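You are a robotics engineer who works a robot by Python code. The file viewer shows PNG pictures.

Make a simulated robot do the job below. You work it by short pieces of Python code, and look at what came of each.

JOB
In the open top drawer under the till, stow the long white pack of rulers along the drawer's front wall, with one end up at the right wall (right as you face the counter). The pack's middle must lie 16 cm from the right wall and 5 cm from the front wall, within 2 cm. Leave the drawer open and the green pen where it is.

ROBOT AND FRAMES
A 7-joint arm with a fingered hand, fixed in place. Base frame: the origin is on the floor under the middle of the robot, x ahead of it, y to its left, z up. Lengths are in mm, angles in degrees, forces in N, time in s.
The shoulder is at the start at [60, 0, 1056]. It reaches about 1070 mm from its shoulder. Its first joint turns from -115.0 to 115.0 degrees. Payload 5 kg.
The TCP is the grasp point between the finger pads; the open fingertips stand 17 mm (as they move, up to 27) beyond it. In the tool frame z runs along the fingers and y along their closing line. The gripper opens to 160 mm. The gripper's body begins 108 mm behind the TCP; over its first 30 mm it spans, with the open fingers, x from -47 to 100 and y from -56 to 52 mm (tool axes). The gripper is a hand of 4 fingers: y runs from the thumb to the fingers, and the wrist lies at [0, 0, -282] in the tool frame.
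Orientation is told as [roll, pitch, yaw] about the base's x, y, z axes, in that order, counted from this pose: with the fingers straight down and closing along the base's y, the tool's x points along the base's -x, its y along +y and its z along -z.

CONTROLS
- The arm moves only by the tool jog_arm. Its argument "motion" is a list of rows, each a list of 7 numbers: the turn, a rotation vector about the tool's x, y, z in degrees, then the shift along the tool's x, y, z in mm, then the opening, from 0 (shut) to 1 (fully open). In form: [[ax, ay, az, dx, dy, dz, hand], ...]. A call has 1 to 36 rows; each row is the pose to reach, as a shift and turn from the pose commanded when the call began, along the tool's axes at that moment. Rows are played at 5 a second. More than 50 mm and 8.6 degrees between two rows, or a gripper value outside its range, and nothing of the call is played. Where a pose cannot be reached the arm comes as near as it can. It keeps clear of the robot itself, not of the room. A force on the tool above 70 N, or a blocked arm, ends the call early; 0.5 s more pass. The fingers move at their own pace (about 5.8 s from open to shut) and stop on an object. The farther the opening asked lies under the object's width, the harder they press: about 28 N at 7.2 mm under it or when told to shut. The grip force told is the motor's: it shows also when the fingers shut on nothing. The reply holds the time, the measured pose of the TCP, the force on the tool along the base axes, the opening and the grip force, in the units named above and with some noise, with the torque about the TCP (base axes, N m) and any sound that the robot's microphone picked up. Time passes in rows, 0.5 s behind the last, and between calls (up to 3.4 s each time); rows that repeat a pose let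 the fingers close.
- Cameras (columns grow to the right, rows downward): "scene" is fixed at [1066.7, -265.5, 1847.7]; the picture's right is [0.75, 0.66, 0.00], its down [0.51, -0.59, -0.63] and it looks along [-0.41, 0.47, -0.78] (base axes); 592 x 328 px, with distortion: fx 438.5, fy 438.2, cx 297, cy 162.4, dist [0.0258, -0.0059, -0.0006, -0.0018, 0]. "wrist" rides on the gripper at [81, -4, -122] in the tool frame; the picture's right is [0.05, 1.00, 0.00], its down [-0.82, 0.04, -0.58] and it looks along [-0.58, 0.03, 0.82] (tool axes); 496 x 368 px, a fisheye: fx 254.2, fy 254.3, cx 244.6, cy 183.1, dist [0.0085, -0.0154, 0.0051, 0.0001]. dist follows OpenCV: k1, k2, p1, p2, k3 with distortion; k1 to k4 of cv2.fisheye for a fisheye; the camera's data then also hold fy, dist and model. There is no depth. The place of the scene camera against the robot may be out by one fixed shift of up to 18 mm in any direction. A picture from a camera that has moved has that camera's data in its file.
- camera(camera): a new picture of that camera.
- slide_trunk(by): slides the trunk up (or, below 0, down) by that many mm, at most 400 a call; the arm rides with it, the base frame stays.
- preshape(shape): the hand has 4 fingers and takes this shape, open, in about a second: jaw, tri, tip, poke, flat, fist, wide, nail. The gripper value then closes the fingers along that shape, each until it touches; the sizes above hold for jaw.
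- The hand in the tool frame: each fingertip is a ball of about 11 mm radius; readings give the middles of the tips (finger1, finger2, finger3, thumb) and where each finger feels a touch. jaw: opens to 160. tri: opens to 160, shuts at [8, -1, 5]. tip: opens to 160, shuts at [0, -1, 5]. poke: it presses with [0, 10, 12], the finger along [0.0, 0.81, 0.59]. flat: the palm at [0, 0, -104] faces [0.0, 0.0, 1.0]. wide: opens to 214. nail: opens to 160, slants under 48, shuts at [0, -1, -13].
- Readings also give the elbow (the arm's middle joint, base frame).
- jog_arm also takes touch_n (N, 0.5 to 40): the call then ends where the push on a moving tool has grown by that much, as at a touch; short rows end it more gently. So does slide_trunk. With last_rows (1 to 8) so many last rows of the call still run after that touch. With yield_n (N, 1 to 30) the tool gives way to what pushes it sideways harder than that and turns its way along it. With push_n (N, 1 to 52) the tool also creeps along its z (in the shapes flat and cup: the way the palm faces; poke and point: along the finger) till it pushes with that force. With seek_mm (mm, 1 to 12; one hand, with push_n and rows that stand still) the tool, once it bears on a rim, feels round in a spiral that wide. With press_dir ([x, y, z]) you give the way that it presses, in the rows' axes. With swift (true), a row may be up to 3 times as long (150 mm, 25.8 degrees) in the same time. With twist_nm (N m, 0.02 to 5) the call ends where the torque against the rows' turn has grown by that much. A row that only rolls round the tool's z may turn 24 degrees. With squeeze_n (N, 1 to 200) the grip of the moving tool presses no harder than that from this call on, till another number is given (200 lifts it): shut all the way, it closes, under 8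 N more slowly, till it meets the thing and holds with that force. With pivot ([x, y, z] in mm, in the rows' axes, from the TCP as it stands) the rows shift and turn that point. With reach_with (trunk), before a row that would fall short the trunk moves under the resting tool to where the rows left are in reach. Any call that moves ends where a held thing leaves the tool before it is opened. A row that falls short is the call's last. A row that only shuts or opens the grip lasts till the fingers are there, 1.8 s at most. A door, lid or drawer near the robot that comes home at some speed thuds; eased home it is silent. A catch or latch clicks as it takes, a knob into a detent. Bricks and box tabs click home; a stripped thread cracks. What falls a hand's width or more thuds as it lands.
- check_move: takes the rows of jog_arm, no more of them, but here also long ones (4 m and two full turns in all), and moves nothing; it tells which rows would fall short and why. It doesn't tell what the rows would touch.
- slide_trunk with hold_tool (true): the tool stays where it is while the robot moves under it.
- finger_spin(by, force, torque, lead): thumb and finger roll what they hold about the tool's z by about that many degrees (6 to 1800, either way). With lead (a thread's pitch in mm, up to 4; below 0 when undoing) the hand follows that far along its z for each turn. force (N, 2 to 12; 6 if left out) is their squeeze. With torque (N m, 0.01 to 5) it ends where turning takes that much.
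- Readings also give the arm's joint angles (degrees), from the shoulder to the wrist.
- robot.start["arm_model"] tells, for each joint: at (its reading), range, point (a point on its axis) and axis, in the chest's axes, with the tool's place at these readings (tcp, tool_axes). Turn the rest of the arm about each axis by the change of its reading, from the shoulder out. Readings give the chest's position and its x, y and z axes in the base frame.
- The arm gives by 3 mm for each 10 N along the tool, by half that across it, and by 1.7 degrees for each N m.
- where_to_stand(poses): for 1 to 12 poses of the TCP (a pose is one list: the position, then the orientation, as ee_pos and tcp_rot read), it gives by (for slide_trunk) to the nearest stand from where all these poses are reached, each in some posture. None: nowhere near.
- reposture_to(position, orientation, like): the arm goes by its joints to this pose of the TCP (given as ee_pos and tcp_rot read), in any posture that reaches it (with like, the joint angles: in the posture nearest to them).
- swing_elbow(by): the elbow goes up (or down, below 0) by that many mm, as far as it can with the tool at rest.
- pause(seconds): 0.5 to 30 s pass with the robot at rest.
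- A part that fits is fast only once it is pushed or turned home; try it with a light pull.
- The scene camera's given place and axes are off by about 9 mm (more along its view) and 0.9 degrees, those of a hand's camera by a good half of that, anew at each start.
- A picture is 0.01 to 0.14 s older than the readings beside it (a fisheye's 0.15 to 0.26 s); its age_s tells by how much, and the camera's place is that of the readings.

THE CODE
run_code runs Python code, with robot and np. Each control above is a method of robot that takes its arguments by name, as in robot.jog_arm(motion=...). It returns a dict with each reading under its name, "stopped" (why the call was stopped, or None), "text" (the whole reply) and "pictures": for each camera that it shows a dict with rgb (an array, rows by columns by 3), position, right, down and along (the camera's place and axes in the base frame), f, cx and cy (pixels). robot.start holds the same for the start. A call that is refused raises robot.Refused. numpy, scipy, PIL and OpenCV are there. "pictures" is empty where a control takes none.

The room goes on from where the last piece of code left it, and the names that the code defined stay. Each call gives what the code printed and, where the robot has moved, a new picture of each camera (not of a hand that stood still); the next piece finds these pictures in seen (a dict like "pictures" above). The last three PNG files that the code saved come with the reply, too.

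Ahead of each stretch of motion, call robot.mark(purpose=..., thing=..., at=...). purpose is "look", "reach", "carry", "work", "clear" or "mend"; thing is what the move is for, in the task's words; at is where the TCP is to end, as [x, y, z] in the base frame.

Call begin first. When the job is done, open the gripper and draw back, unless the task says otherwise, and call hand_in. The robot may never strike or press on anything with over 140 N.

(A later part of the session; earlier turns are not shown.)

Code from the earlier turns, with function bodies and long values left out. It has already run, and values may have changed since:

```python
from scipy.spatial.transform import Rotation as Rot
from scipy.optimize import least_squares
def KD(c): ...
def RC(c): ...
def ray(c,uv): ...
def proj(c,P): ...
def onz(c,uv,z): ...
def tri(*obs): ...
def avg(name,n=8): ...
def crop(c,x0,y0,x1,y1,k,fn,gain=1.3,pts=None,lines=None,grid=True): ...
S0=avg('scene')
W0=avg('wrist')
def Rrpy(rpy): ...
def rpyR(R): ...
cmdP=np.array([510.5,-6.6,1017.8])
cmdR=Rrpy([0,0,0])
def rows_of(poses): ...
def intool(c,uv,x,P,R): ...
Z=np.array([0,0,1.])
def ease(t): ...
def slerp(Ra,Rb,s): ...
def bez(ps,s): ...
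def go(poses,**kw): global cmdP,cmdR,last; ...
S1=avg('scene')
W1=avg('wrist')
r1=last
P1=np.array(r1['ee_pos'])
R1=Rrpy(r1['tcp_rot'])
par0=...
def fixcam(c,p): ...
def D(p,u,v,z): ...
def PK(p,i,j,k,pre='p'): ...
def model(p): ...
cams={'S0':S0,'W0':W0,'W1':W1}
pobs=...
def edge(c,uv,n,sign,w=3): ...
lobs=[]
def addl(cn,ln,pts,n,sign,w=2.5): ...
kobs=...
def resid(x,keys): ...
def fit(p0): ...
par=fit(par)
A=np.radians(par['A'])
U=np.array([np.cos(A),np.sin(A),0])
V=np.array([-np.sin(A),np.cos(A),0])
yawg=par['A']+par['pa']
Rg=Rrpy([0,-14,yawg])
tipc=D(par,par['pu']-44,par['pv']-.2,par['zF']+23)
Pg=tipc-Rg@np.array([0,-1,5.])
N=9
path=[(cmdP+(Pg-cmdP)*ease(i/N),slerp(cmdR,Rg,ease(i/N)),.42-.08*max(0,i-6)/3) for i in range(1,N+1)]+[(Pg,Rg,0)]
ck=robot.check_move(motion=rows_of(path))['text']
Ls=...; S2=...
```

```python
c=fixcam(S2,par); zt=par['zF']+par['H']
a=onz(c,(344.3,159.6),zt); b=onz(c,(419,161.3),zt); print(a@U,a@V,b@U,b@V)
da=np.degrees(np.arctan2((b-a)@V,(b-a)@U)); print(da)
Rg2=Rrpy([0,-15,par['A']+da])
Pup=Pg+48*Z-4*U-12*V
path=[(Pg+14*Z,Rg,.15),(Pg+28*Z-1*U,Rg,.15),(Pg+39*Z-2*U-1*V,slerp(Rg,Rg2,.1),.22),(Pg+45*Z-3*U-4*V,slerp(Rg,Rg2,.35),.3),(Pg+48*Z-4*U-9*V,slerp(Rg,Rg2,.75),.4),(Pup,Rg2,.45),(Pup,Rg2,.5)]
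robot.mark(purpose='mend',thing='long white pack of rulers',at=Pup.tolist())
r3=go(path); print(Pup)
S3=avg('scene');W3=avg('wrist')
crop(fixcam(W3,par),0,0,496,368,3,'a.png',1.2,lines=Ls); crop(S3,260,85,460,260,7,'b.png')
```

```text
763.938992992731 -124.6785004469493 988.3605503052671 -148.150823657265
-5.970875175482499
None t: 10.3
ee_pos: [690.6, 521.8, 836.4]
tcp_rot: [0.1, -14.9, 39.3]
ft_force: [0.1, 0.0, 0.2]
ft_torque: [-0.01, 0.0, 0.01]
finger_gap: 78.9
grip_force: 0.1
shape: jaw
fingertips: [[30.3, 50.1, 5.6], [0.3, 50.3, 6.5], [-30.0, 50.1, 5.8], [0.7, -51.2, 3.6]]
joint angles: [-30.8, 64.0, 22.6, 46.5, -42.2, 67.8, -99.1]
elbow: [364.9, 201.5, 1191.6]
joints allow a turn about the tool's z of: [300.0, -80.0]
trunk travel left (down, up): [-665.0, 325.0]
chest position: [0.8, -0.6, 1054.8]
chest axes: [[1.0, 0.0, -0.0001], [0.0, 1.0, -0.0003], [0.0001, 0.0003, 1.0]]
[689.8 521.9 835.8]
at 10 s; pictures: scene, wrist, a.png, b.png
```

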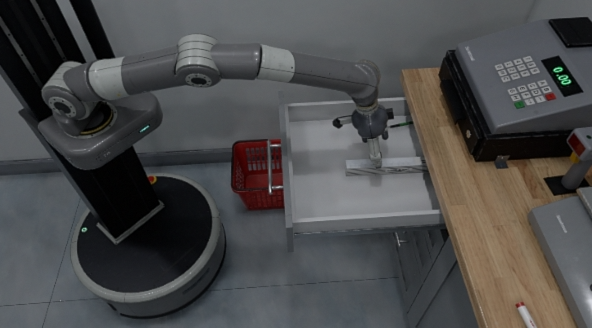

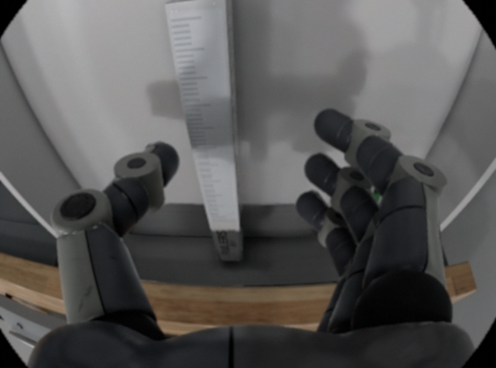

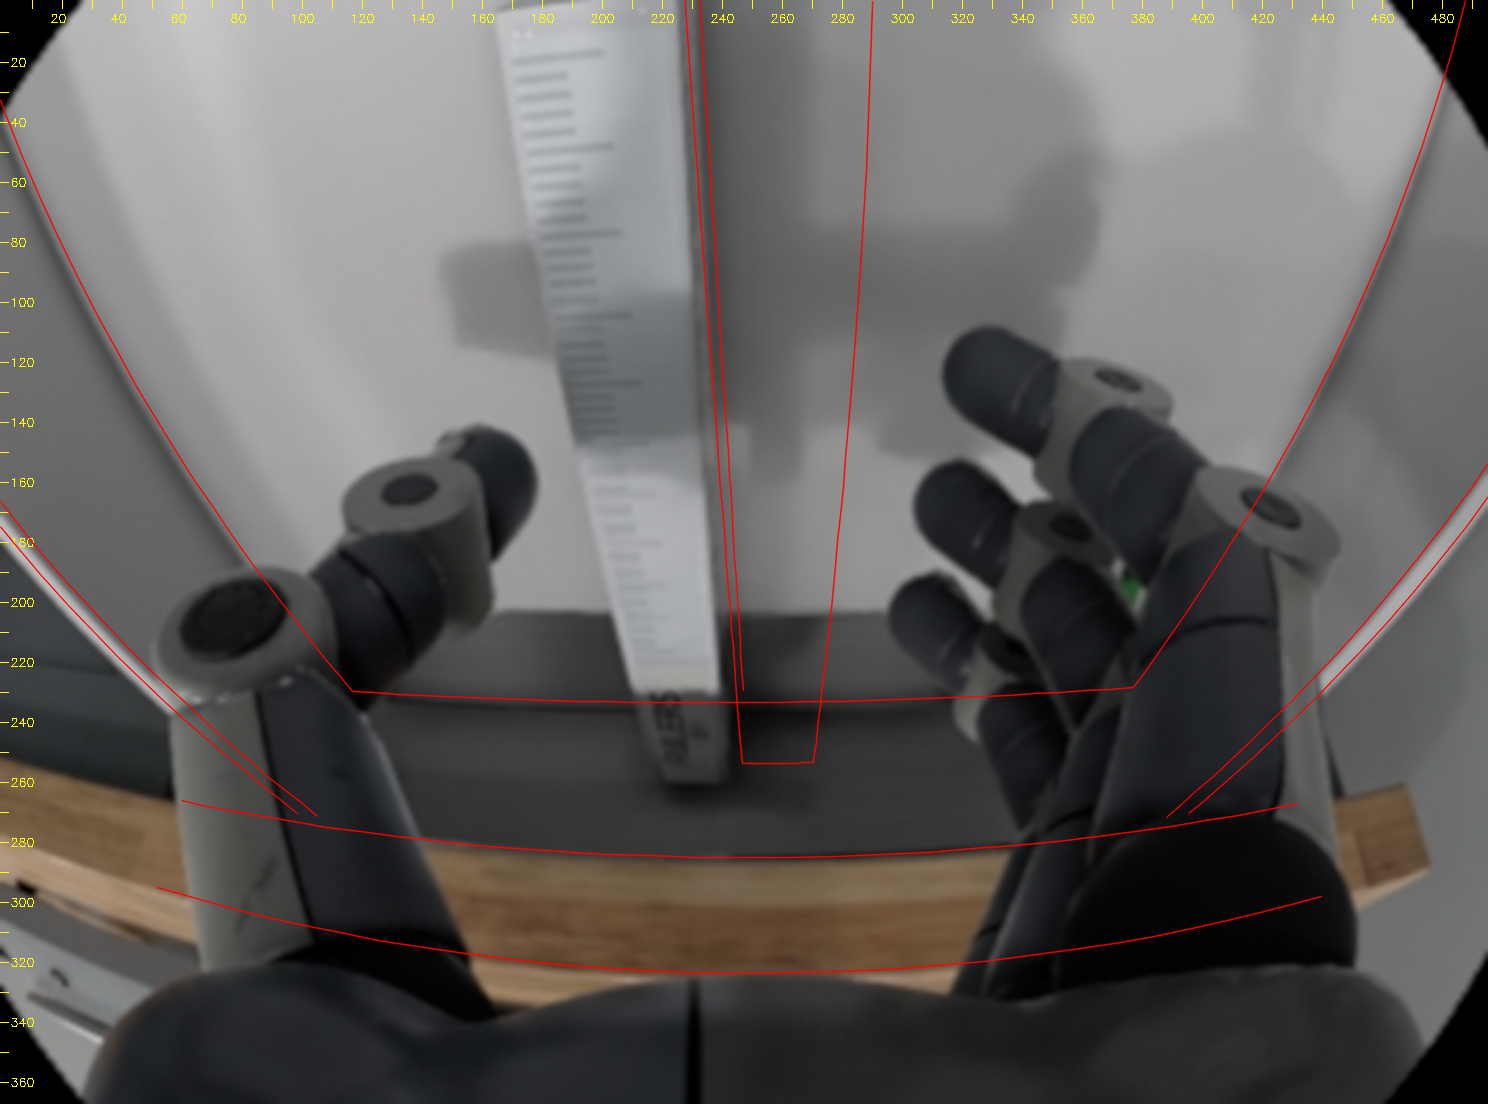

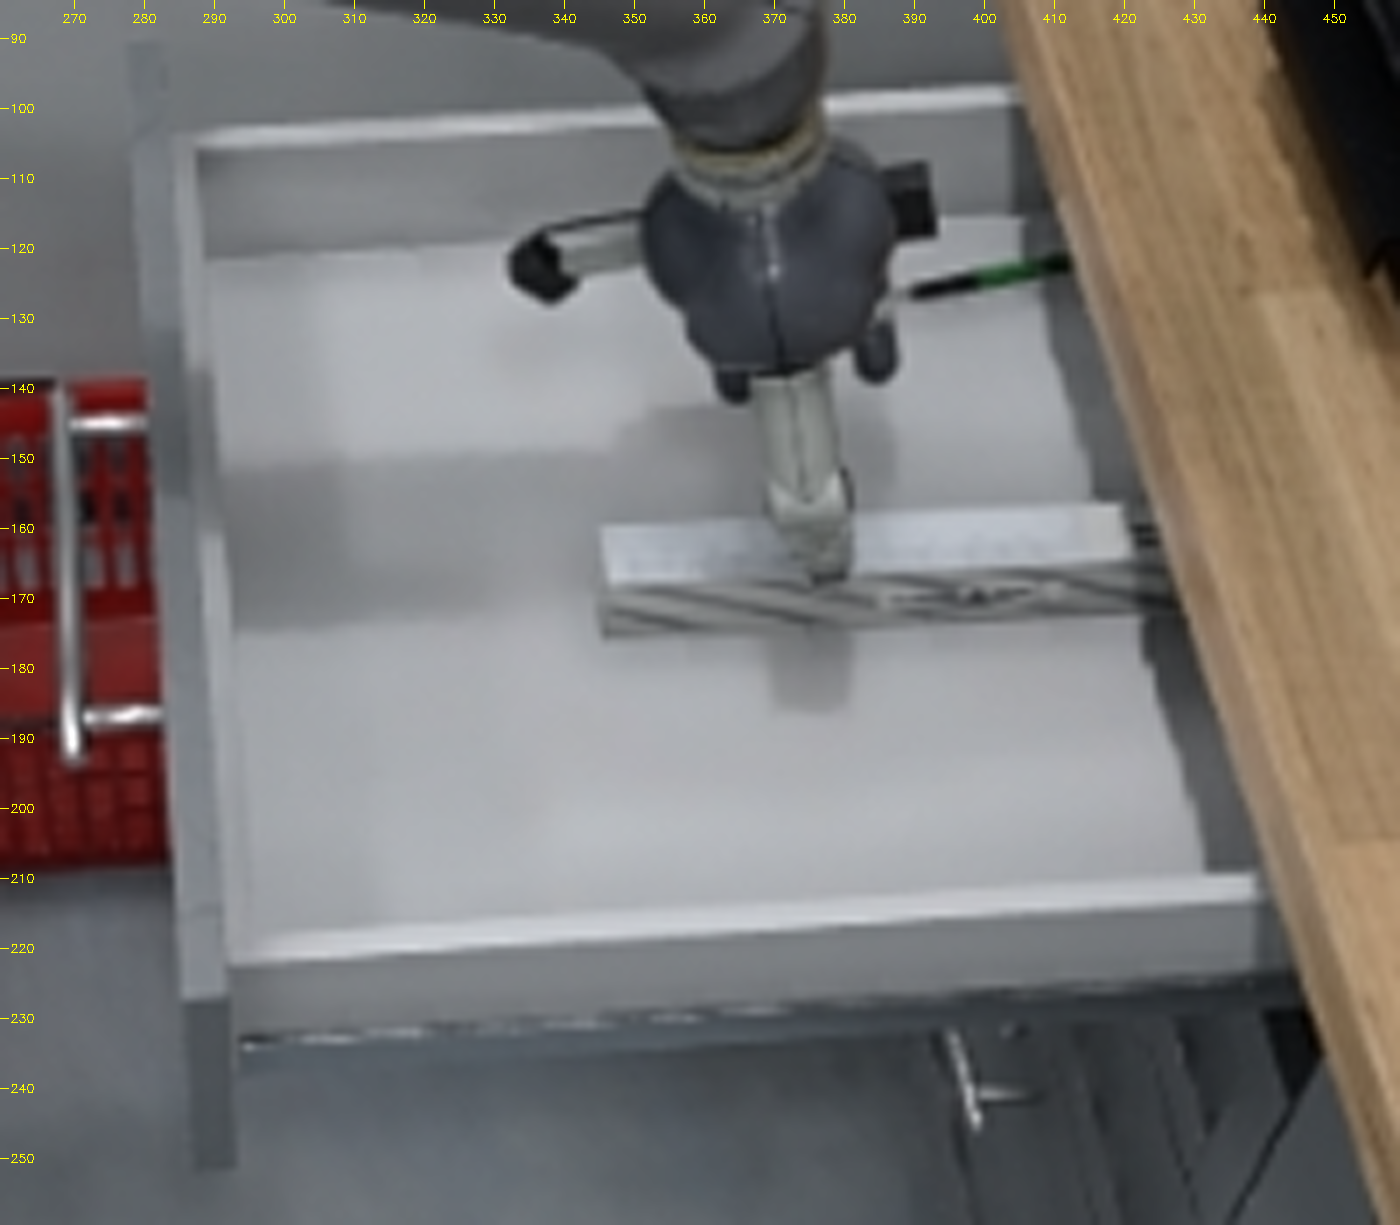

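```python
def fitpack(obsP,obsL,p,x0,free=('pu','pv','pa'),show=True):
    def f(x):
        q=dict(p); q.update(zip(free,x)); P,Ls=model(q); r=[]
        for c,pn,uv in obsP: r+=list(proj(fixcam(c,p),P[pn])[0]-uv)
        for c,ln,uv in obsL:
            C=fixcam(c,p); a,b=Ls[ln]; o=C['position']; n=np.cross(a-o,b-o); r.append(n@ray(C,uv)/np.linalg.norm(n)*C['f'])
        return r
    so=least_squares(f,x0,loss='soft_l1'); print(dict(zip(free,so.x.round(1))),so.fun); q=dict(p); q.update(zip(free,so.x)); return q
oP=[(S3,'nR',(346,168)),(S3,'nL',(345.2,159.8)),(S3,'nRb',(345.3,175.7)),(W3,'fR',(220.5,260)),(W3,'fL',(242,260))]
oL=[(W3,'pR',edge(W3,q,(1,0),1)) for q in [(180,95),(184,112),(208,215),(212,228)]]+[(W3,'pL',edge(W3,q,(1,0),-1,2)) for q in [(226.5,25),(229.5,75),(236,170),(239,220)]]
oL+=[(S3,'pL',edge(S3,q,(0,1),1,1.5)) for q in [(355,159.3),(410,157)]]+[(S3,'pR',edge(S3,q,(0,1),-1,1.5)) for q in [(355,167.7),(410,165)]]
q3=fitpack(oP,oL,par,[925,-140,0,760],('pu','pv','pa','zF'))
q3=fitpack(oP,oL,par,[925,-140,0])
yawg=par['A']+q3['pa']; Rg=Rrpy([0,-13,yawg]); OFF=66
tipc=D(par,q3['pu']-OFF,q3['pv']-OFF*np.radians(q3['pa']),par['zF']+21.5)
Pg=tipc-Rg@np.array([0,-1,5.])
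print(Pg,Pg@U,Pg@V,np.linalg.norm(Pg-282*Rg[:,2]-[60,0,1056]))
N=9
path=[(bez([cmdP,Pg+45*Z,Pg+35*Z,Pg],ease(i/N)),slerp(cmdR,Rg,ease(min(1,i/6))),.5) for i in range(1,N+1)]
ck=robot.check_move(motion=rows_of(path))['text']; print(ck)
if ck.startswith('every') and abs(q3['pv']+140)<8:
    robot.mark(purpose='reach',thing='long white pack of rulers',at=Pg.tolist())
    r4=go(path)
    S4=avg('scene');W4=avg('wrist')
    crop(fixcam(W4,par),0,0,496,368,3,'a.png',1.2,lines=list(model(q3)[1].values())); crop(S4,260,85,460,260,7,'b.png')
```

```text
{'pu': np.float64(925.7), 'pv': np.float64(-145.6), 'pa': np.float64(-0.9), 'zF': np.float64(761.6)} [ 0.2  0.2 -0.3 -0.  -0.1  0.2 -1.3  0.1 -0.2  0.5 -0.2  0.4  0.7  0.9
 -0.2 -0.2  0.4 -0.4  0.1 -0.1  0.1  0.3]
{'pu': np.float64(927.0), 'pv': np.float64(-145.8), 'pa': np.float64(-0.9)} [ 0.6  0.6  0.1  0.3  0.3  0.6 -1.3 -0.6 -0.4 -0.2  0.2  0.8  0.9  1.1
 -0.3 -0.3  0.3 -0.5 -0.3 -0.4 -0.3 -0.1]
[709.  507.3 786.3] 859.87812892905 -143.71299945189173 760.7203460118418
every row is in reach
fingertips at the last pose, as now bent (base frame): [[654.0, 524.0, 774.0], [675.0, 544.0, 781.0], [696.0, 564.0, 788.0], [746.0, 470.0, 783.0]]
None t: 12.5
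ee_pos: [710.0, 506.7, 786.9]
tcp_rot: [0.2, -13.1, 44.0]
ft_force: [0.6, 0.6, 0.3]
ft_torque: [0.03, 0.01, -0.01]
finger_gap: 78.7
grip_force: 0.1
shape: jaw
fingertips: [[30.3, 50.1, 5.6], [0.3, 50.3, 6.5], [-30.0, 50.1, 5.8], [0.7, -51.2, 3.6]]
joint angles: [-29.6, 70.8, 23.2, 40.3, -42.1, 69.0, -107.8]
elbow: [379.0, 200.5, 1148.7]
joints allow a turn about the tool's z of: [300.0, -70.0]
trunk travel left (down, up): [-665.0, 325.0]
chest position: [0.8, -0.7, 1054.8]
chest axes: [[1.0, 0.0, -0.0001], [0.0, 1.0, -0.0002], [0.0001, 0.0002, 1.0]]
at 13 s; pictures: scene, wrist, a.png, b.png
```

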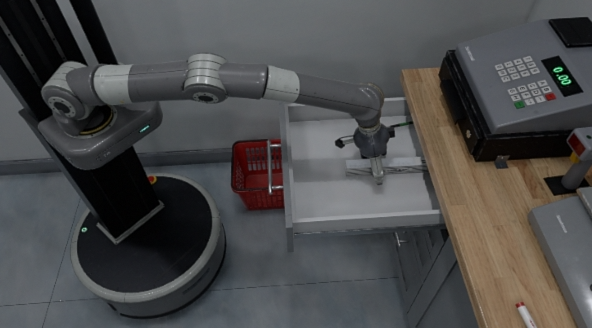

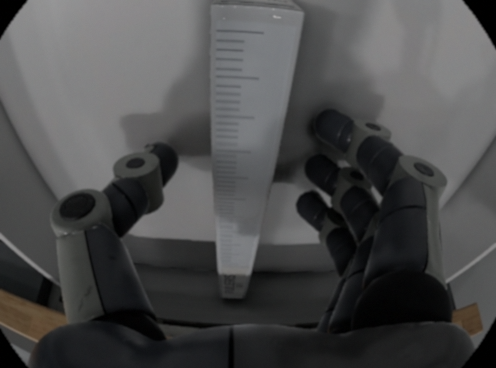

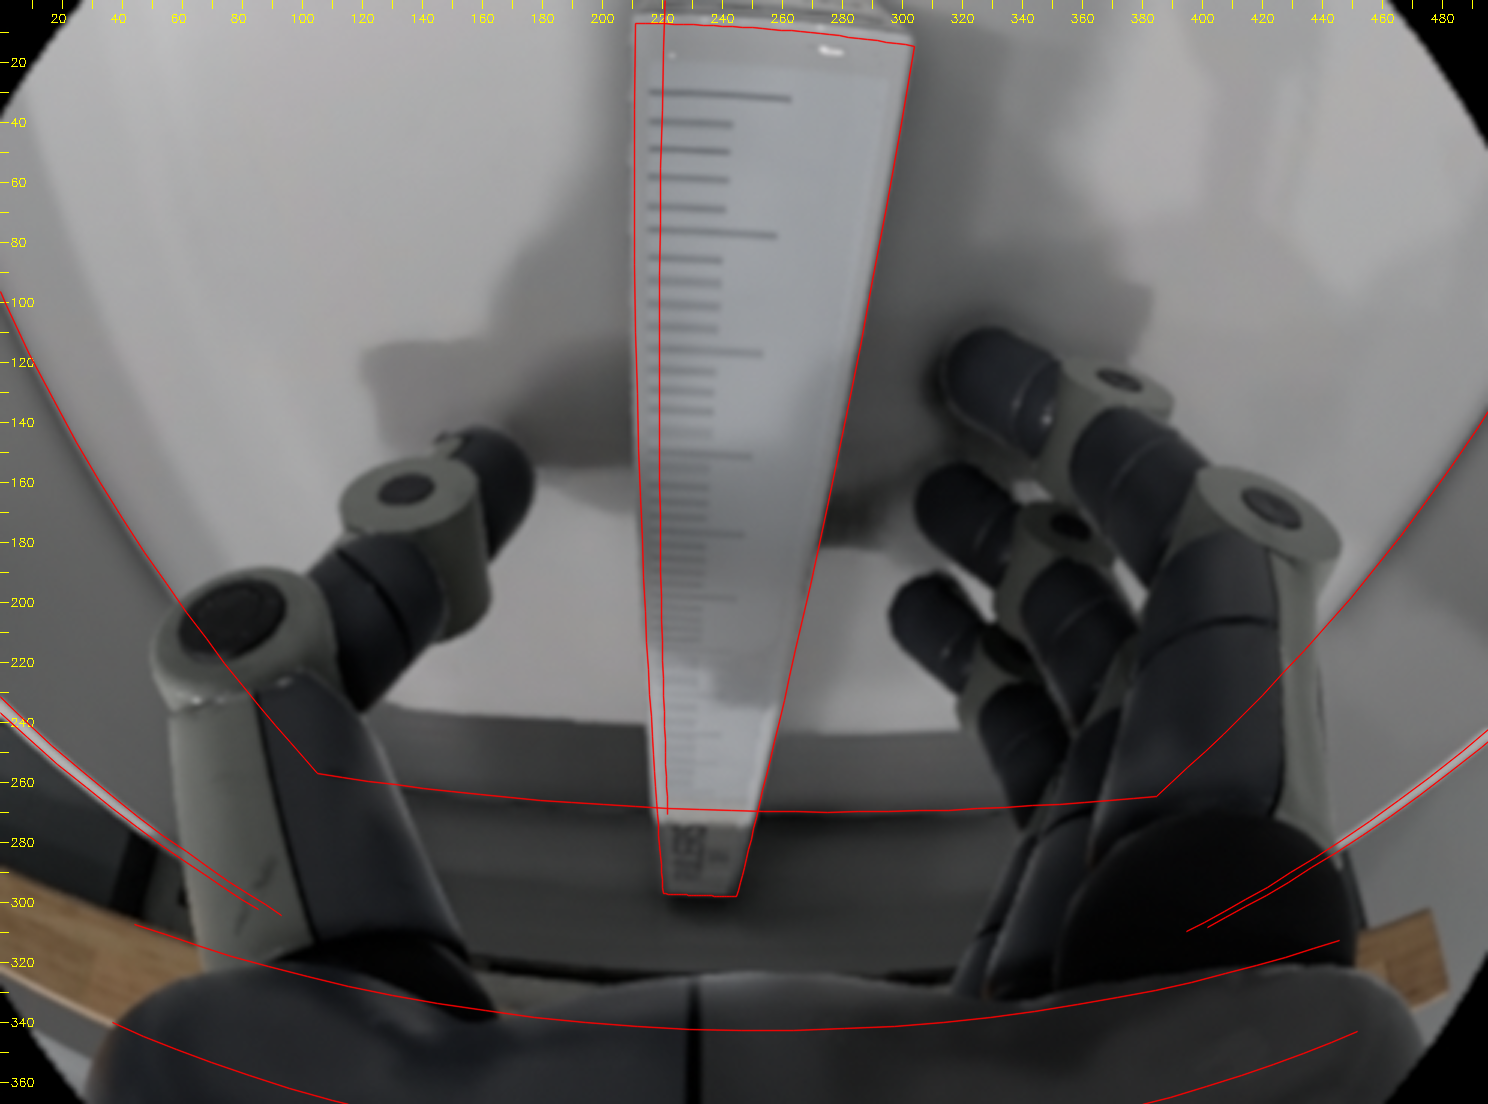

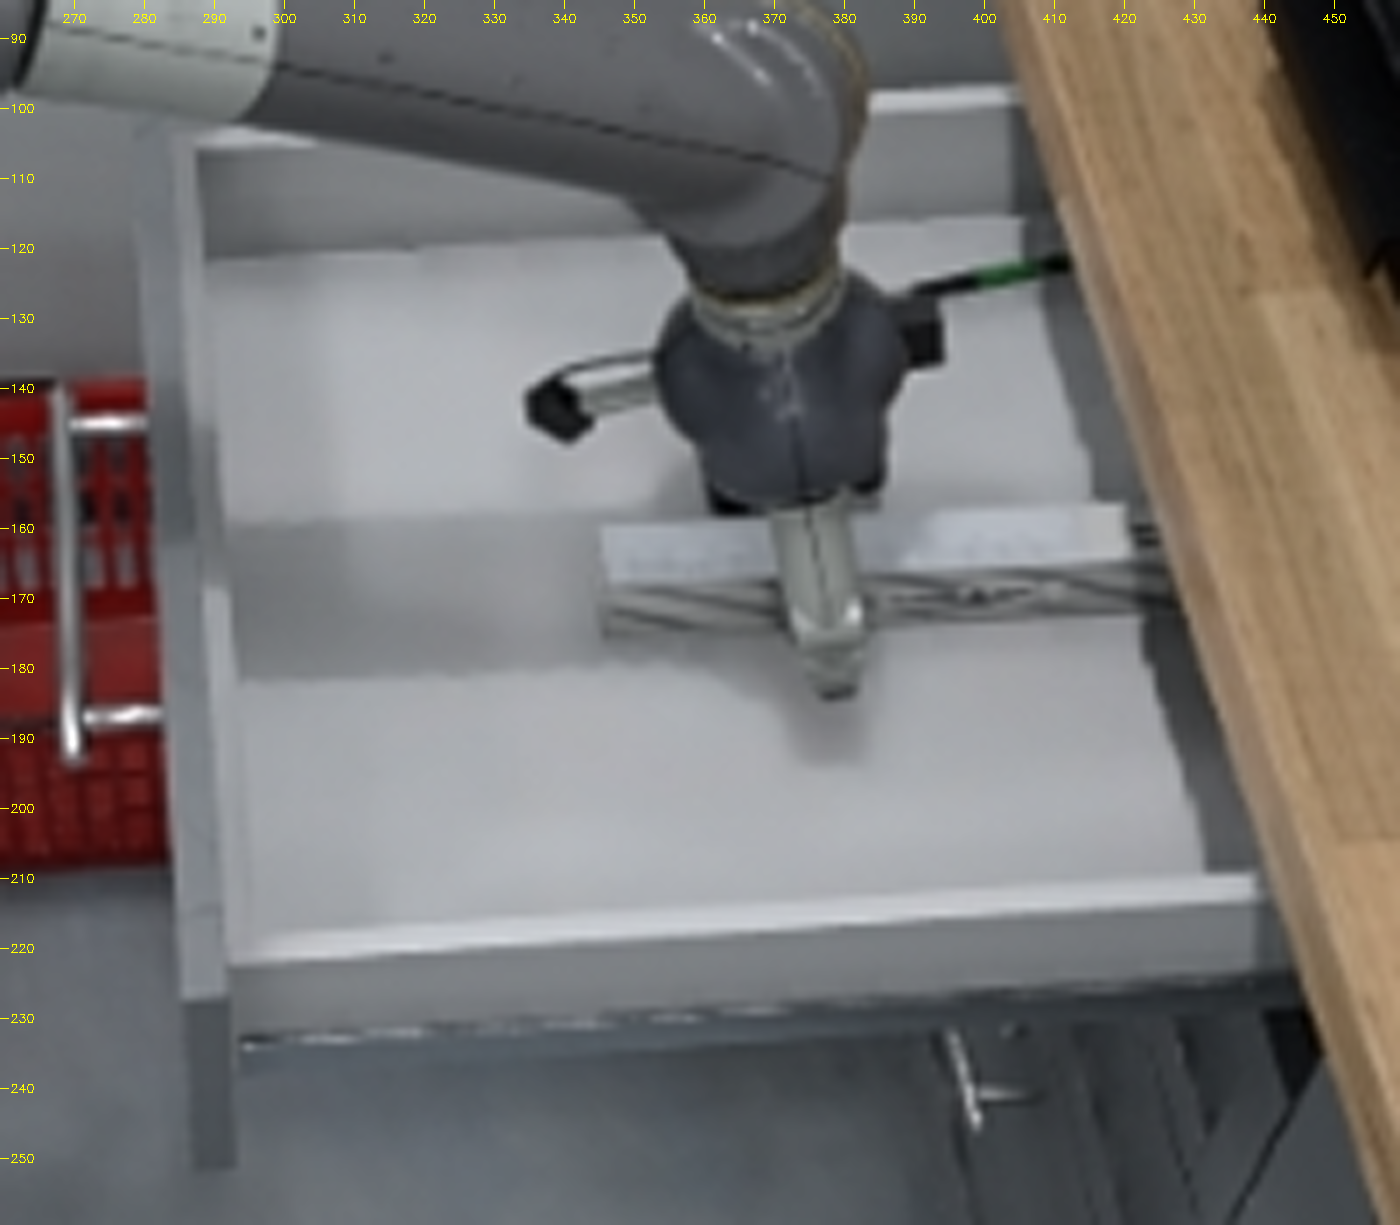

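```python
Pg2=Pg+1.5*Z
path=[(Pg+1.5*Z*min(1,(i+1)/4),Rg,g) for i,g in enumerate([.45,.4,.35,.3,.25,.21,.16,.12])]
robot.mark(purpose='reach',thing='long white pack of rulers',at=Pg2.tolist())
r5=go(path,squeeze_n=15)
S5=avg('scene');W5=avg('wrist')
crop(fixcam(W5,par),0,0,496,368,3,'a.png',1.2,lines=list(model(q3)[1].values())); crop(S5,260,85,460,260,7,'b.png')
```

```text
None t: 16.4
ee_pos: [709.3, 507.3, 787.9]
tcp_rot: [0.3, -13.1, 44.0]
ft_force: [-0.4, 0.3, -0.4]
mean force: [-0.12, 0.03, -0.09]
ft_torque: [0.01, 0.05, -0.04]
finger_gap: 31.6
grip_force: 14.9
shape: jaw
fingertips: [[30.3, 27.0, 6.3], [-0.1, 26.7, 5.8], [-30.5, 26.7, 6.0], [-0.5, -25.1, 3.3]]
touch: [[30.2, 18.5, 5.7], [0.5, 17.7, 6.2], [-30.0, 19.0, 6.0], [-0.1, -15.4, 3.2]]
joint angles: [-29.6, 71.0, 23.3, 39.7, -42.2, 69.5, -108.2]
elbow: [378.6, 199.9, 1148.4]
joints allow a turn about the tool's z of: [300.0, -60.0]
trunk travel left (down, up): [-665.0, 325.0]
chest position: [0.8, -0.6, 1054.8]
chest axes: [[1.0, 0.0, -0.0001], [0.0, 1.0, -0.0002], [0.0001, 0.0002, 1.0]]
at 16 s; pictures: scene, wrist, a.png, b.png
```

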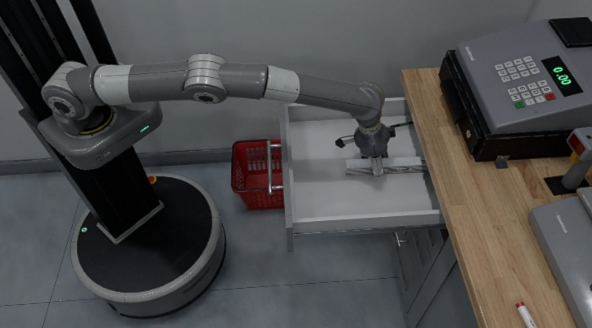

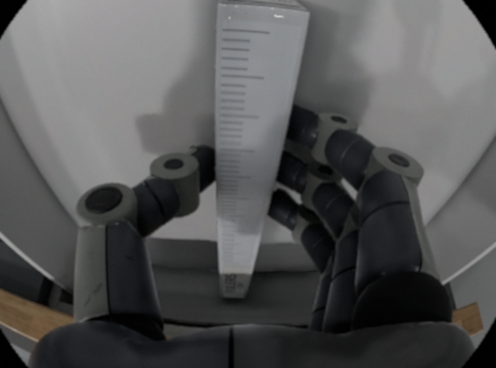

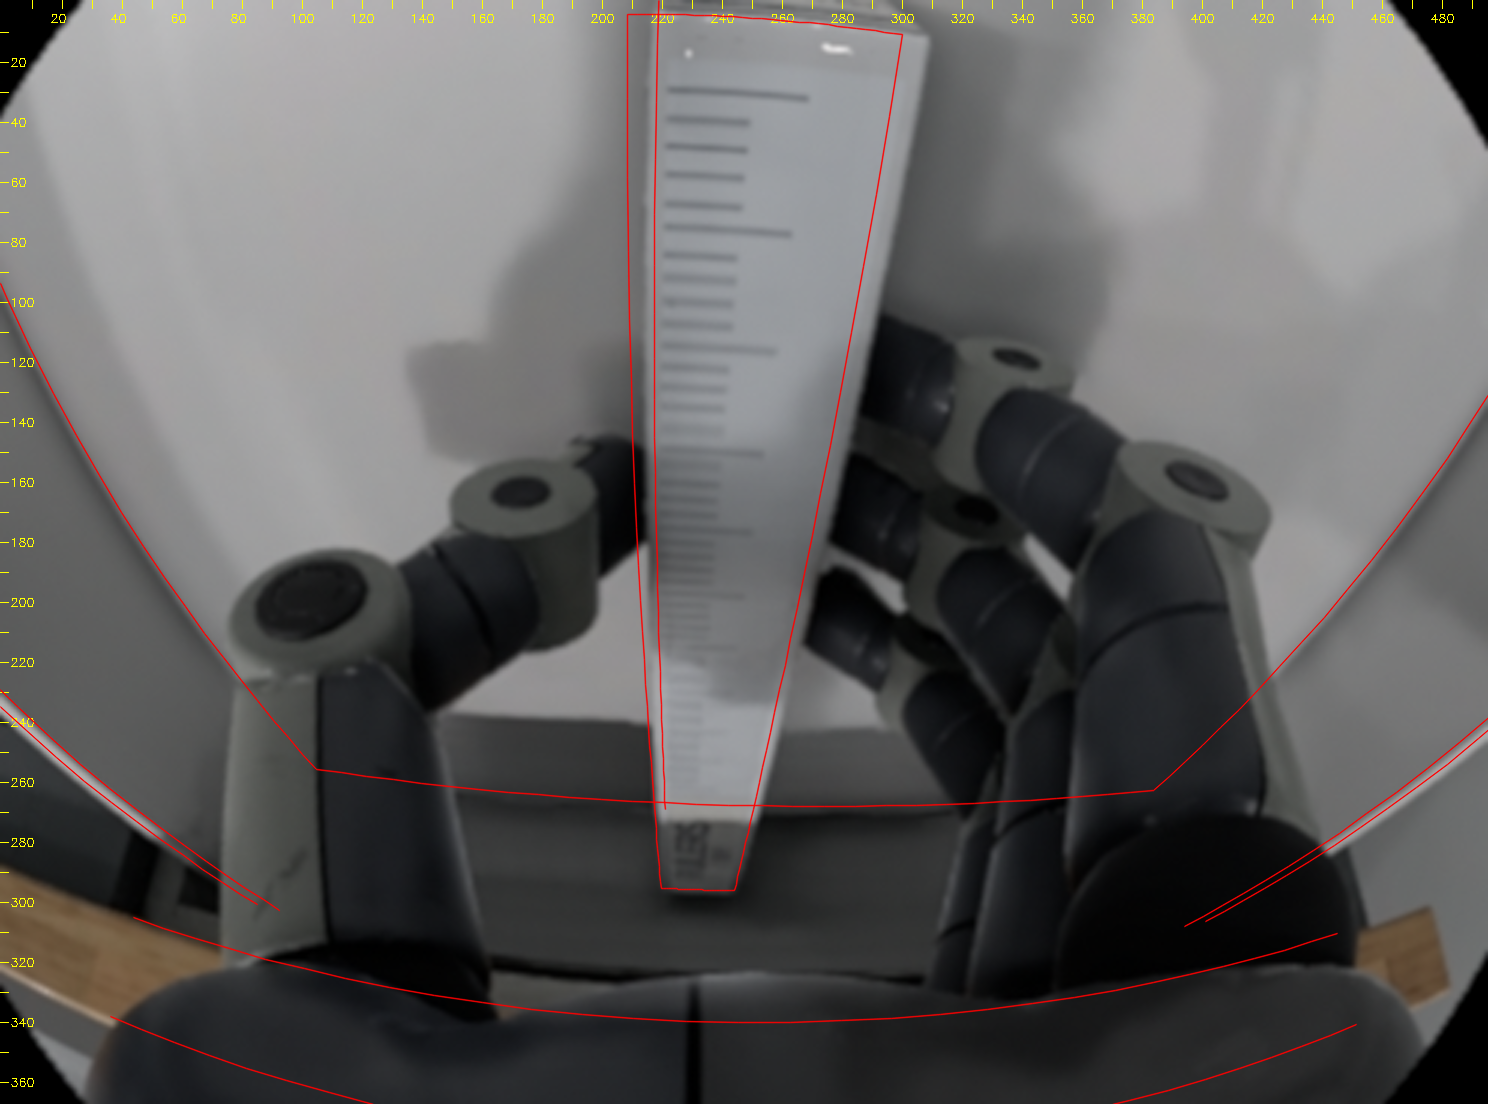

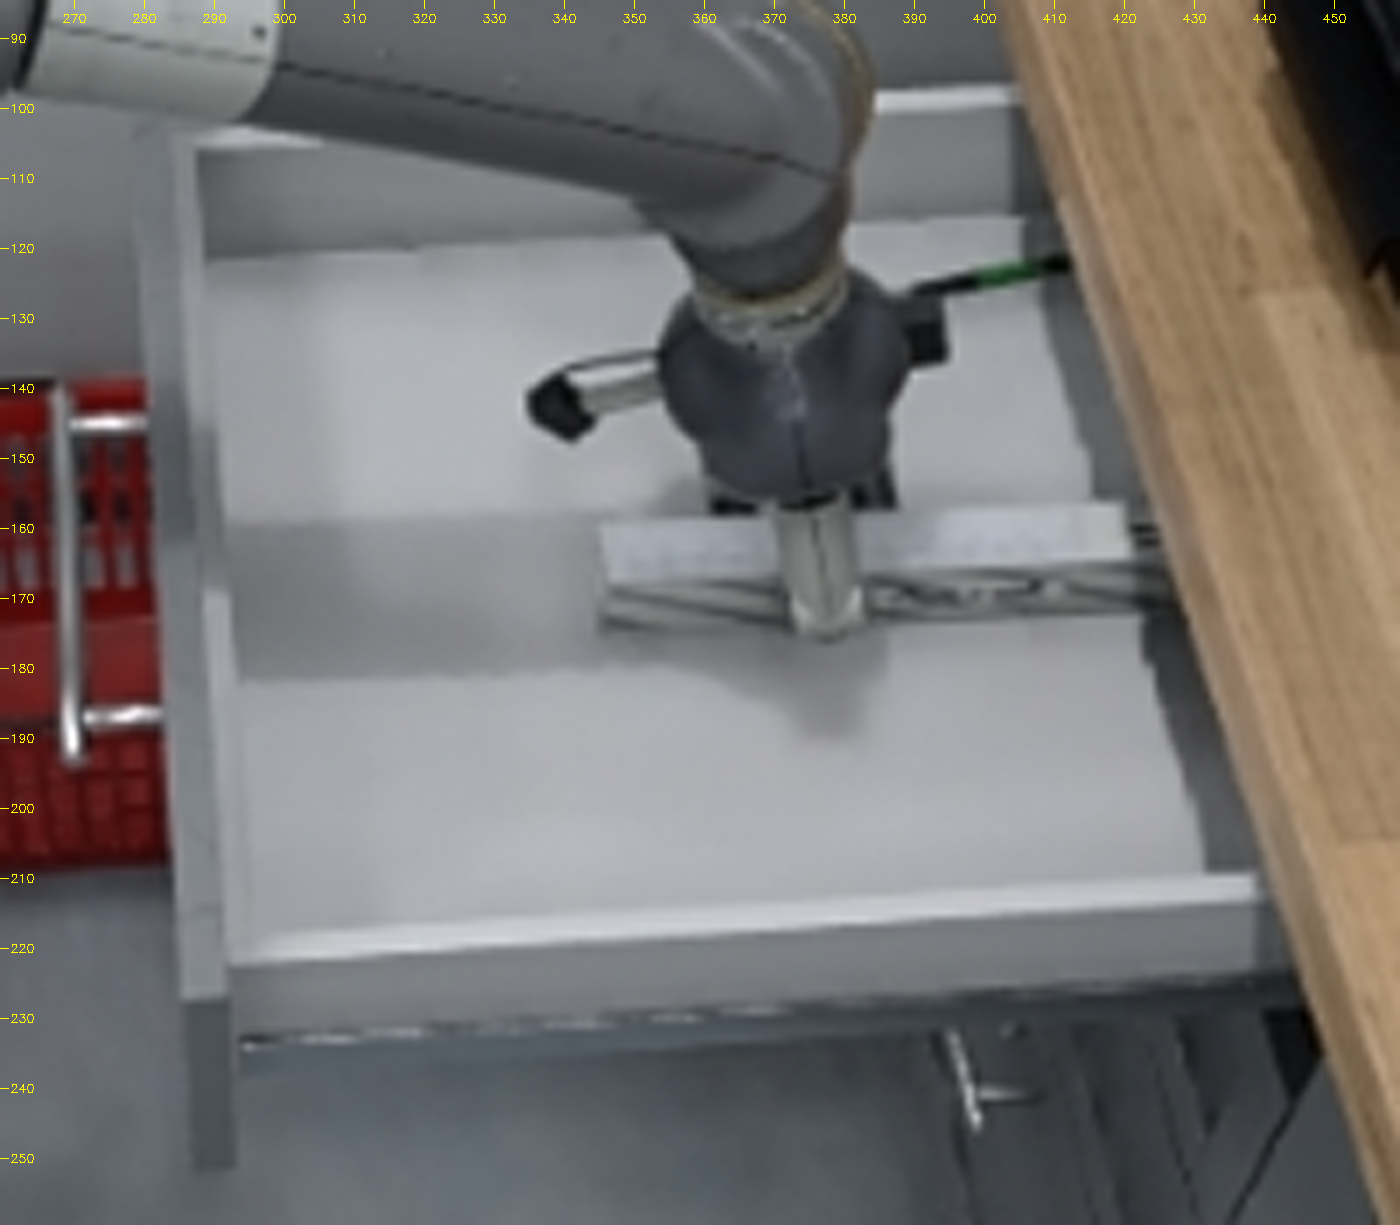

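```python
oP=[(W5,'nR',(217,3.5)),(W5,'nL',(309.5,11.5)),(W5,'fR',(219.7,296.5)),(W5,'fL',(244.3,297))]
oL=[(W5,'pR',edge(W5,q,(1,0),1)) for q in [(214,130),(214.5,160),(216,255)]]+[(W5,'pL',edge(W5,q,(1,0),-1,3)) for q in [(304,40),(297,80),(279,165),(255,258)]]
q5=fitpack(oP,oL,par,[925,-140,0])
M5=PK(q5,0,0,.5); mt=cmdR.T@(M5-cmdP); print(mt)
uF=par['uF']+6.5; vR=par['vR']; Rc0=cmdR.copy(); zM=M5[2]
def Rz(a): return Rot.from_euler('z',a,degrees=True).as_matrix()
def held(u,v,dz,ang):
    R=Rz(ang)@Rc0; return D(par,u,v,zM+dz)-R@mt,R,.12
angT=-90-q5['pa']; N=22; path=[]
for i in range(1,N+1):
    t=i/N; s=ease(t); sr=ease(np.clip((t-.12)/.88,0,1))
    path.append(held(q5['pu']+(uF+93-q5['pu'])*s,q5['pv']+(vR+174-q5['pv'])*sr,20*ease(np.clip((t-.03)/.27,0,1)),angT*sr))
ck=robot.check_move(motion=rows_of(path))['text']; print(ck)
if ck.startswith('every'):
    robot.mark(purpose='carry',thing='long white pack of rulers',at=path[-1][0].tolist())
    r6=go(path)
    S6=avg('scene');W6=avg('wrist')
    q6=dict(par,uF=uF,uP=par['uP']+6.5,uB=par['uB']+6.5,pu=uF+93,pv=vR+174,pa=-90)
    L6=[v for k,v in model(q6)[1].items() if k[0]!='p']+[(v[0]+20*Z,v[1]+20*Z,(0,255,0)) for k,v in model(q6)[1].items() if k[0]=='p']
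    crop(fixcam(W6,par),0,0,496,368,3,'a.png',1.2,lines=L6); crop(fixcam(S6,par),260,85,460,260,7,'b.png',lines=L6)
```

```text
{'pu': np.float64(926.8), 'pv': np.float64(-144.0), 'pa': np.float64(-1.5)} [ 1.  -0.5 -0.4  0.6  0.2 -1.2  0.1 -0.7  1.1  1.   0.6 -0.7 -0.6 -1.4
 -0.9]
[-63.2   0.8  23.4]
every row is in reach
fingertips at the last pose, as now bent (base frame): [[561.0, 461.0, 796.0], [582.0, 441.0, 802.0], [603.0, 420.0, 809.0], [545.0, 404.0, 805.0]]
None t: 21.3
ee_pos: [563.1, 423.3, 808.6]
tcp_rot: [-0.2, -13.0, -44.4]
ft_force: [0.4, -1.1, -2.0]
ft_torque: [0.08, 0.08, -0.01]
finger_gap: 30.8
grip_force: 15.3
shape: jaw
fingertips: [[30.3, 26.1, 5.2], [-0.1, 26.7, 5.8], [-30.5, 26.7, 6.0], [-0.5, -25.1, 3.3]]
touch: [[29.8, 17.6, 7.0], [-0.1, 17.5, 6.3], [-30.6, 17.7, 6.5], [-0.1, -14.9, 3.8]]
joint angles: [-45.3, 48.2, 0.5, 78.2, -33.8, 64.3, -7.7]
elbow: [280.9, 225.1, 1285.8]
joints allow a turn about the tool's z of: [250.0, -180.0]
trunk travel left (down, up): [-665.0, 325.0]
chest position: [0.9, -0.5, 1055.2]
chest axes: [[1.0, 0.0, -0.0002], [0.0, 1.0, -0.0003], [0.0002, 0.0003, 1.0]]
at 21 s; pictures: scene, wrist, a.png, b.png
```

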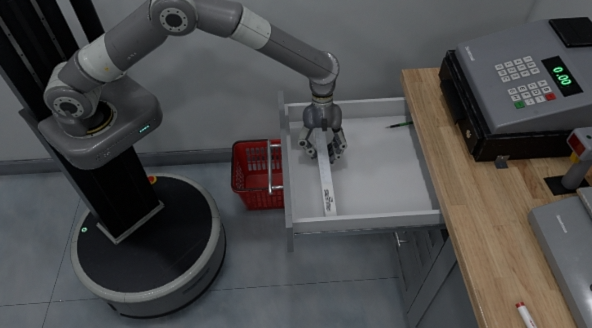

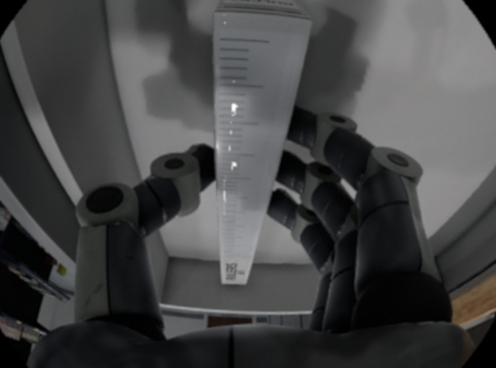

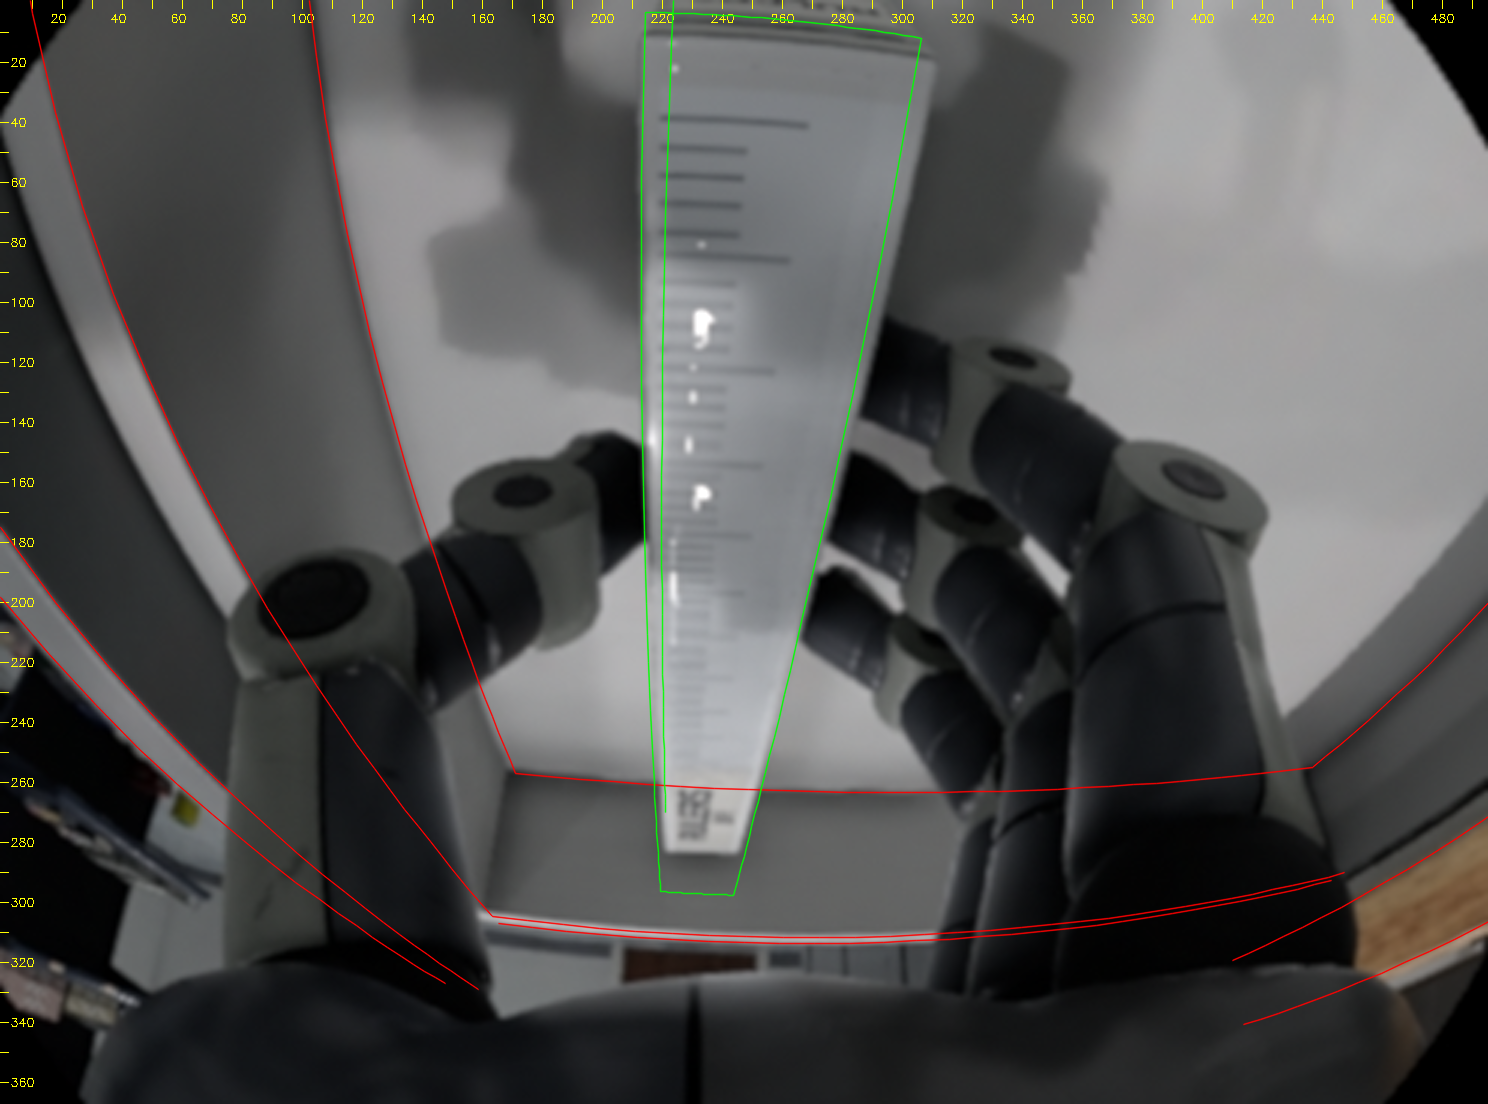

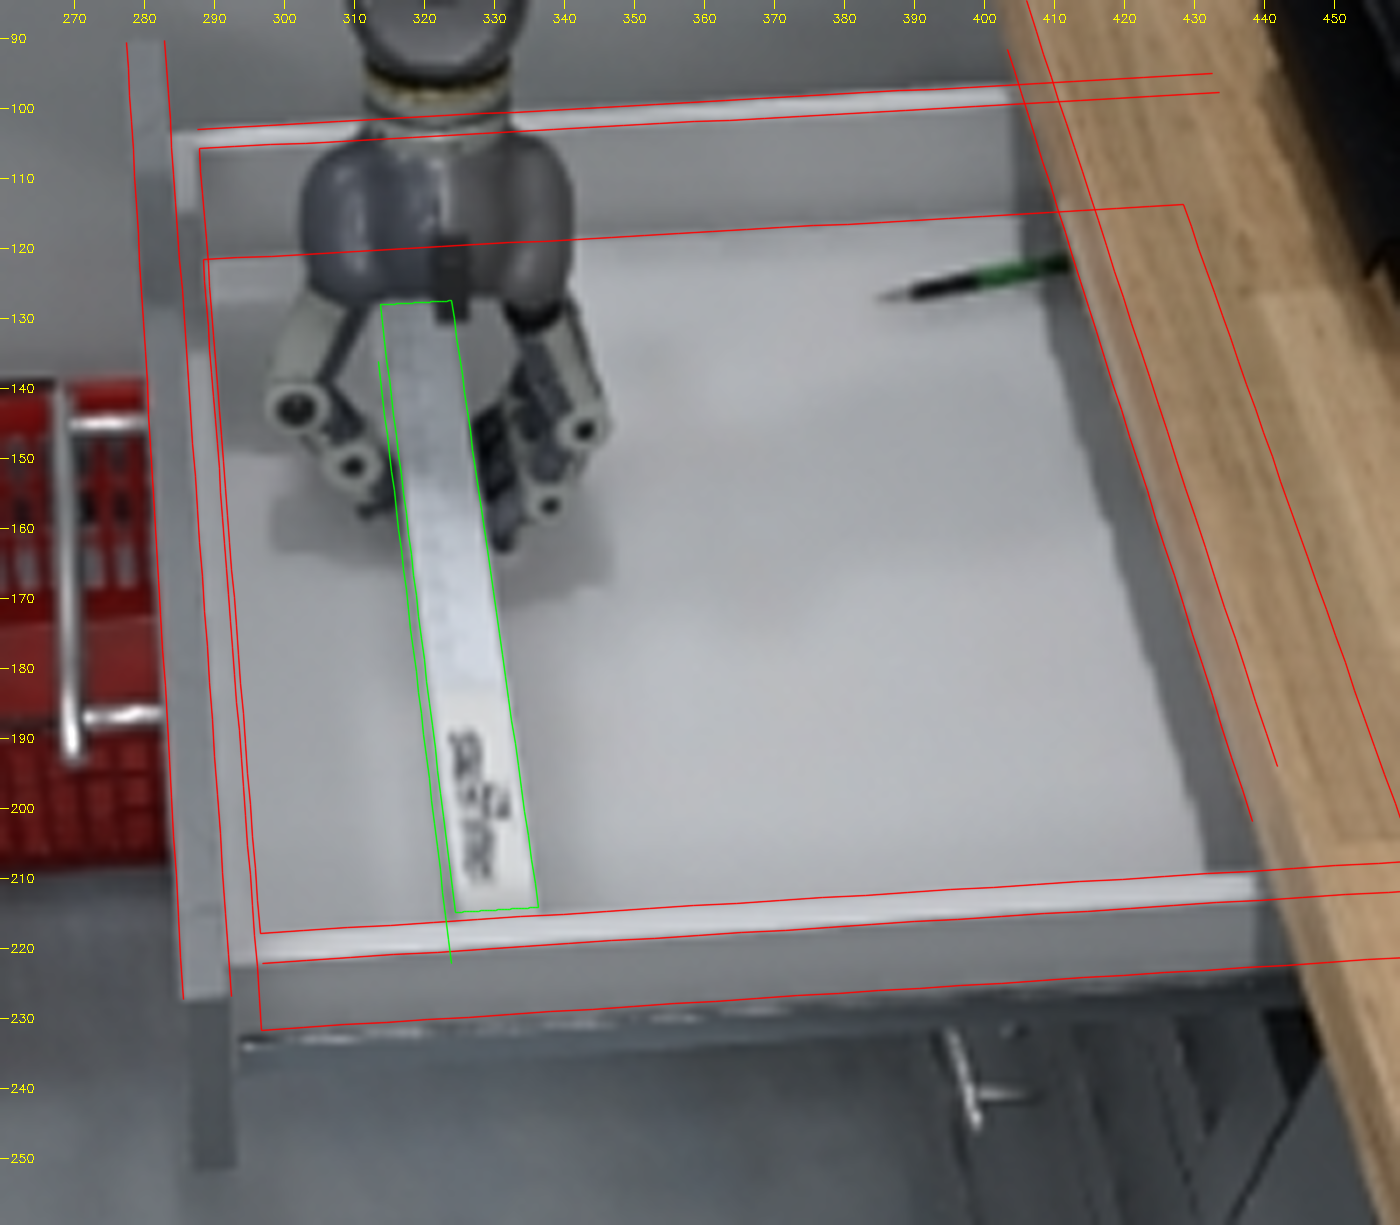

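```python
P6=np.array(r6['ee_pos']);R6=Rrpy(r6['tcp_rot'])
for nm,c,uv,x in [('th j2',W6,(104,199),12),('th j2 out',W6,(75,207),12),('th j3',W6,(173,162.5),11),('th j3 out',W6,(149.5,166),11),('f j2',W6,(397,159),42),('f j3',W6,(336.5,118),41),('f j3 out',W6,(356,125),41),
  ('S th j2',S6,(301.7,143),-12),('S th j2 out',S6,(297.3,143),-12),('S th j3',S6,(309.7,151.2),-11),('S f j2',S6,(343,146),-42),('S f j3',S6,(338,156.7),-41)]:
    print(nm,intool(fixcam(c,par),uv,x,P6,R6))
for nm,uv,x in [('th j2',(81,203),12),('th j3',(142,162),11)]: print('gap66',nm,intool(fixcam(W1,par),uv,x,P1,R1))
oL=[(W6,'Rb',edge(W6,q,(0,1),-1)) for q in [(180,257),(205,259.5),(265,262),(295,262.5)]]+[(W6,'Rti',edge(W6,q,(0,1),1,2)) for q in [(175,305.5),(205,309),(250,311),(295,311)]]
oL+=[(W6,'Fb',edge(W6,q,(1,-.2),1,3)) for q in [(110,55),(118,100),(130,150),(140,178)]]+[(W6,'Fti',edge(W6,q,(1,-.4),-1,3)) for q in [(52,130),(66,160)]]+[(W6,'Pi',edge(W6,q,(.75,-.65),-1,3)) for q in [(20,200),(45,229),(65,251)]]
oL+=[(S6,'Rti',edge(S6,q,(0,1),1,1.5)) for q in [(305,217.8),(360,214.3),(435,209.3)]]+[(S6,'Fti',edge(S6,q,(1,0),-1,1.5)) for q in [(288,110),(288.2,113)]]
q6b=fitpack([],oL,par,[604,-340],('uF','vR'))
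q6c=fitpack([],oL,par,[604,-340,760,835],('uF','vR','zF','zT'))
c=fixcam(W6,par)
for uv in [(221,283.3),(245.5,283.7)]:
    a=onz(c,uv,par['zF']+par['H']); print('far end',a@U,a@V)
c=fixcam(S6,par)
for uv in [(324.5,215.5),(336.5,215)]:
    a=onz(c,uv,par['zF']+par['H']); print('far end S',a@U,a@V)
crop(W6,150,240,320,325,8,'a.png',1.3); crop(S6,300,190,360,235,18,'b.png',1.2)
```

```text
th j2 [ 12.  -63.9 -46.6]
th j2 out [ 12.  -76.7 -53.9]
th j3 [ 11.  -38.8 -11.5]
th j3 out [ 11.  -50.9 -16. ]
f j2 [ 42.   58.5 -49. ]
f j3 [41.  45.3 -7.5]
f j3 out [ 41.   53.9 -14.2]
S th j2 [-12.  -62.  -49.4]
S th j2 out [-12.  -75.  -50.4]
S th j3 [-11.  -38.2 -16.3]
S f j2 [-42.   56.5 -51.5]
S f j3 [-41.   43.4 -12.1]
gap66 th j2 [ 12.  -74.3 -52.3]
gap66 th j3 [ 11.  -55.8 -13.5]
{'uF': np.float64(603.9), 'vR': np.float64(-339.3)} [-0.7 -0.1 -0.2  0.1 -0.8 -0.7 -0.6 -0.3  1.   0.5 -0.1 -0.6 -0.1 -0.4
  0.1 -0.1 -0.   0.6  0.8  0.6 -0.6 -0.8]
{'uF': np.float64(603.3), 'vR': np.float64(-340.7), 'zF': np.float64(758.8), 'zT': np.float64(834.2)} [-0.4  0.3  0.1  0.4 -0.6 -0.5 -0.4 -0.1  0.9  0.4 -0.2 -0.7 -0.3 -0.5
  0.6  0.3  0.3  0.   0.2  0.1 -0.5 -0.6]
far end 681.7977878294168 -329.20793500887083
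far end 715.0324203337622 -325.74533587926976
far end S 682.8015208587992 -317.1446345490963
far end S 716.1130045938094 -317.96990780920703
at 21 s; pictures: a.png, b.png
```

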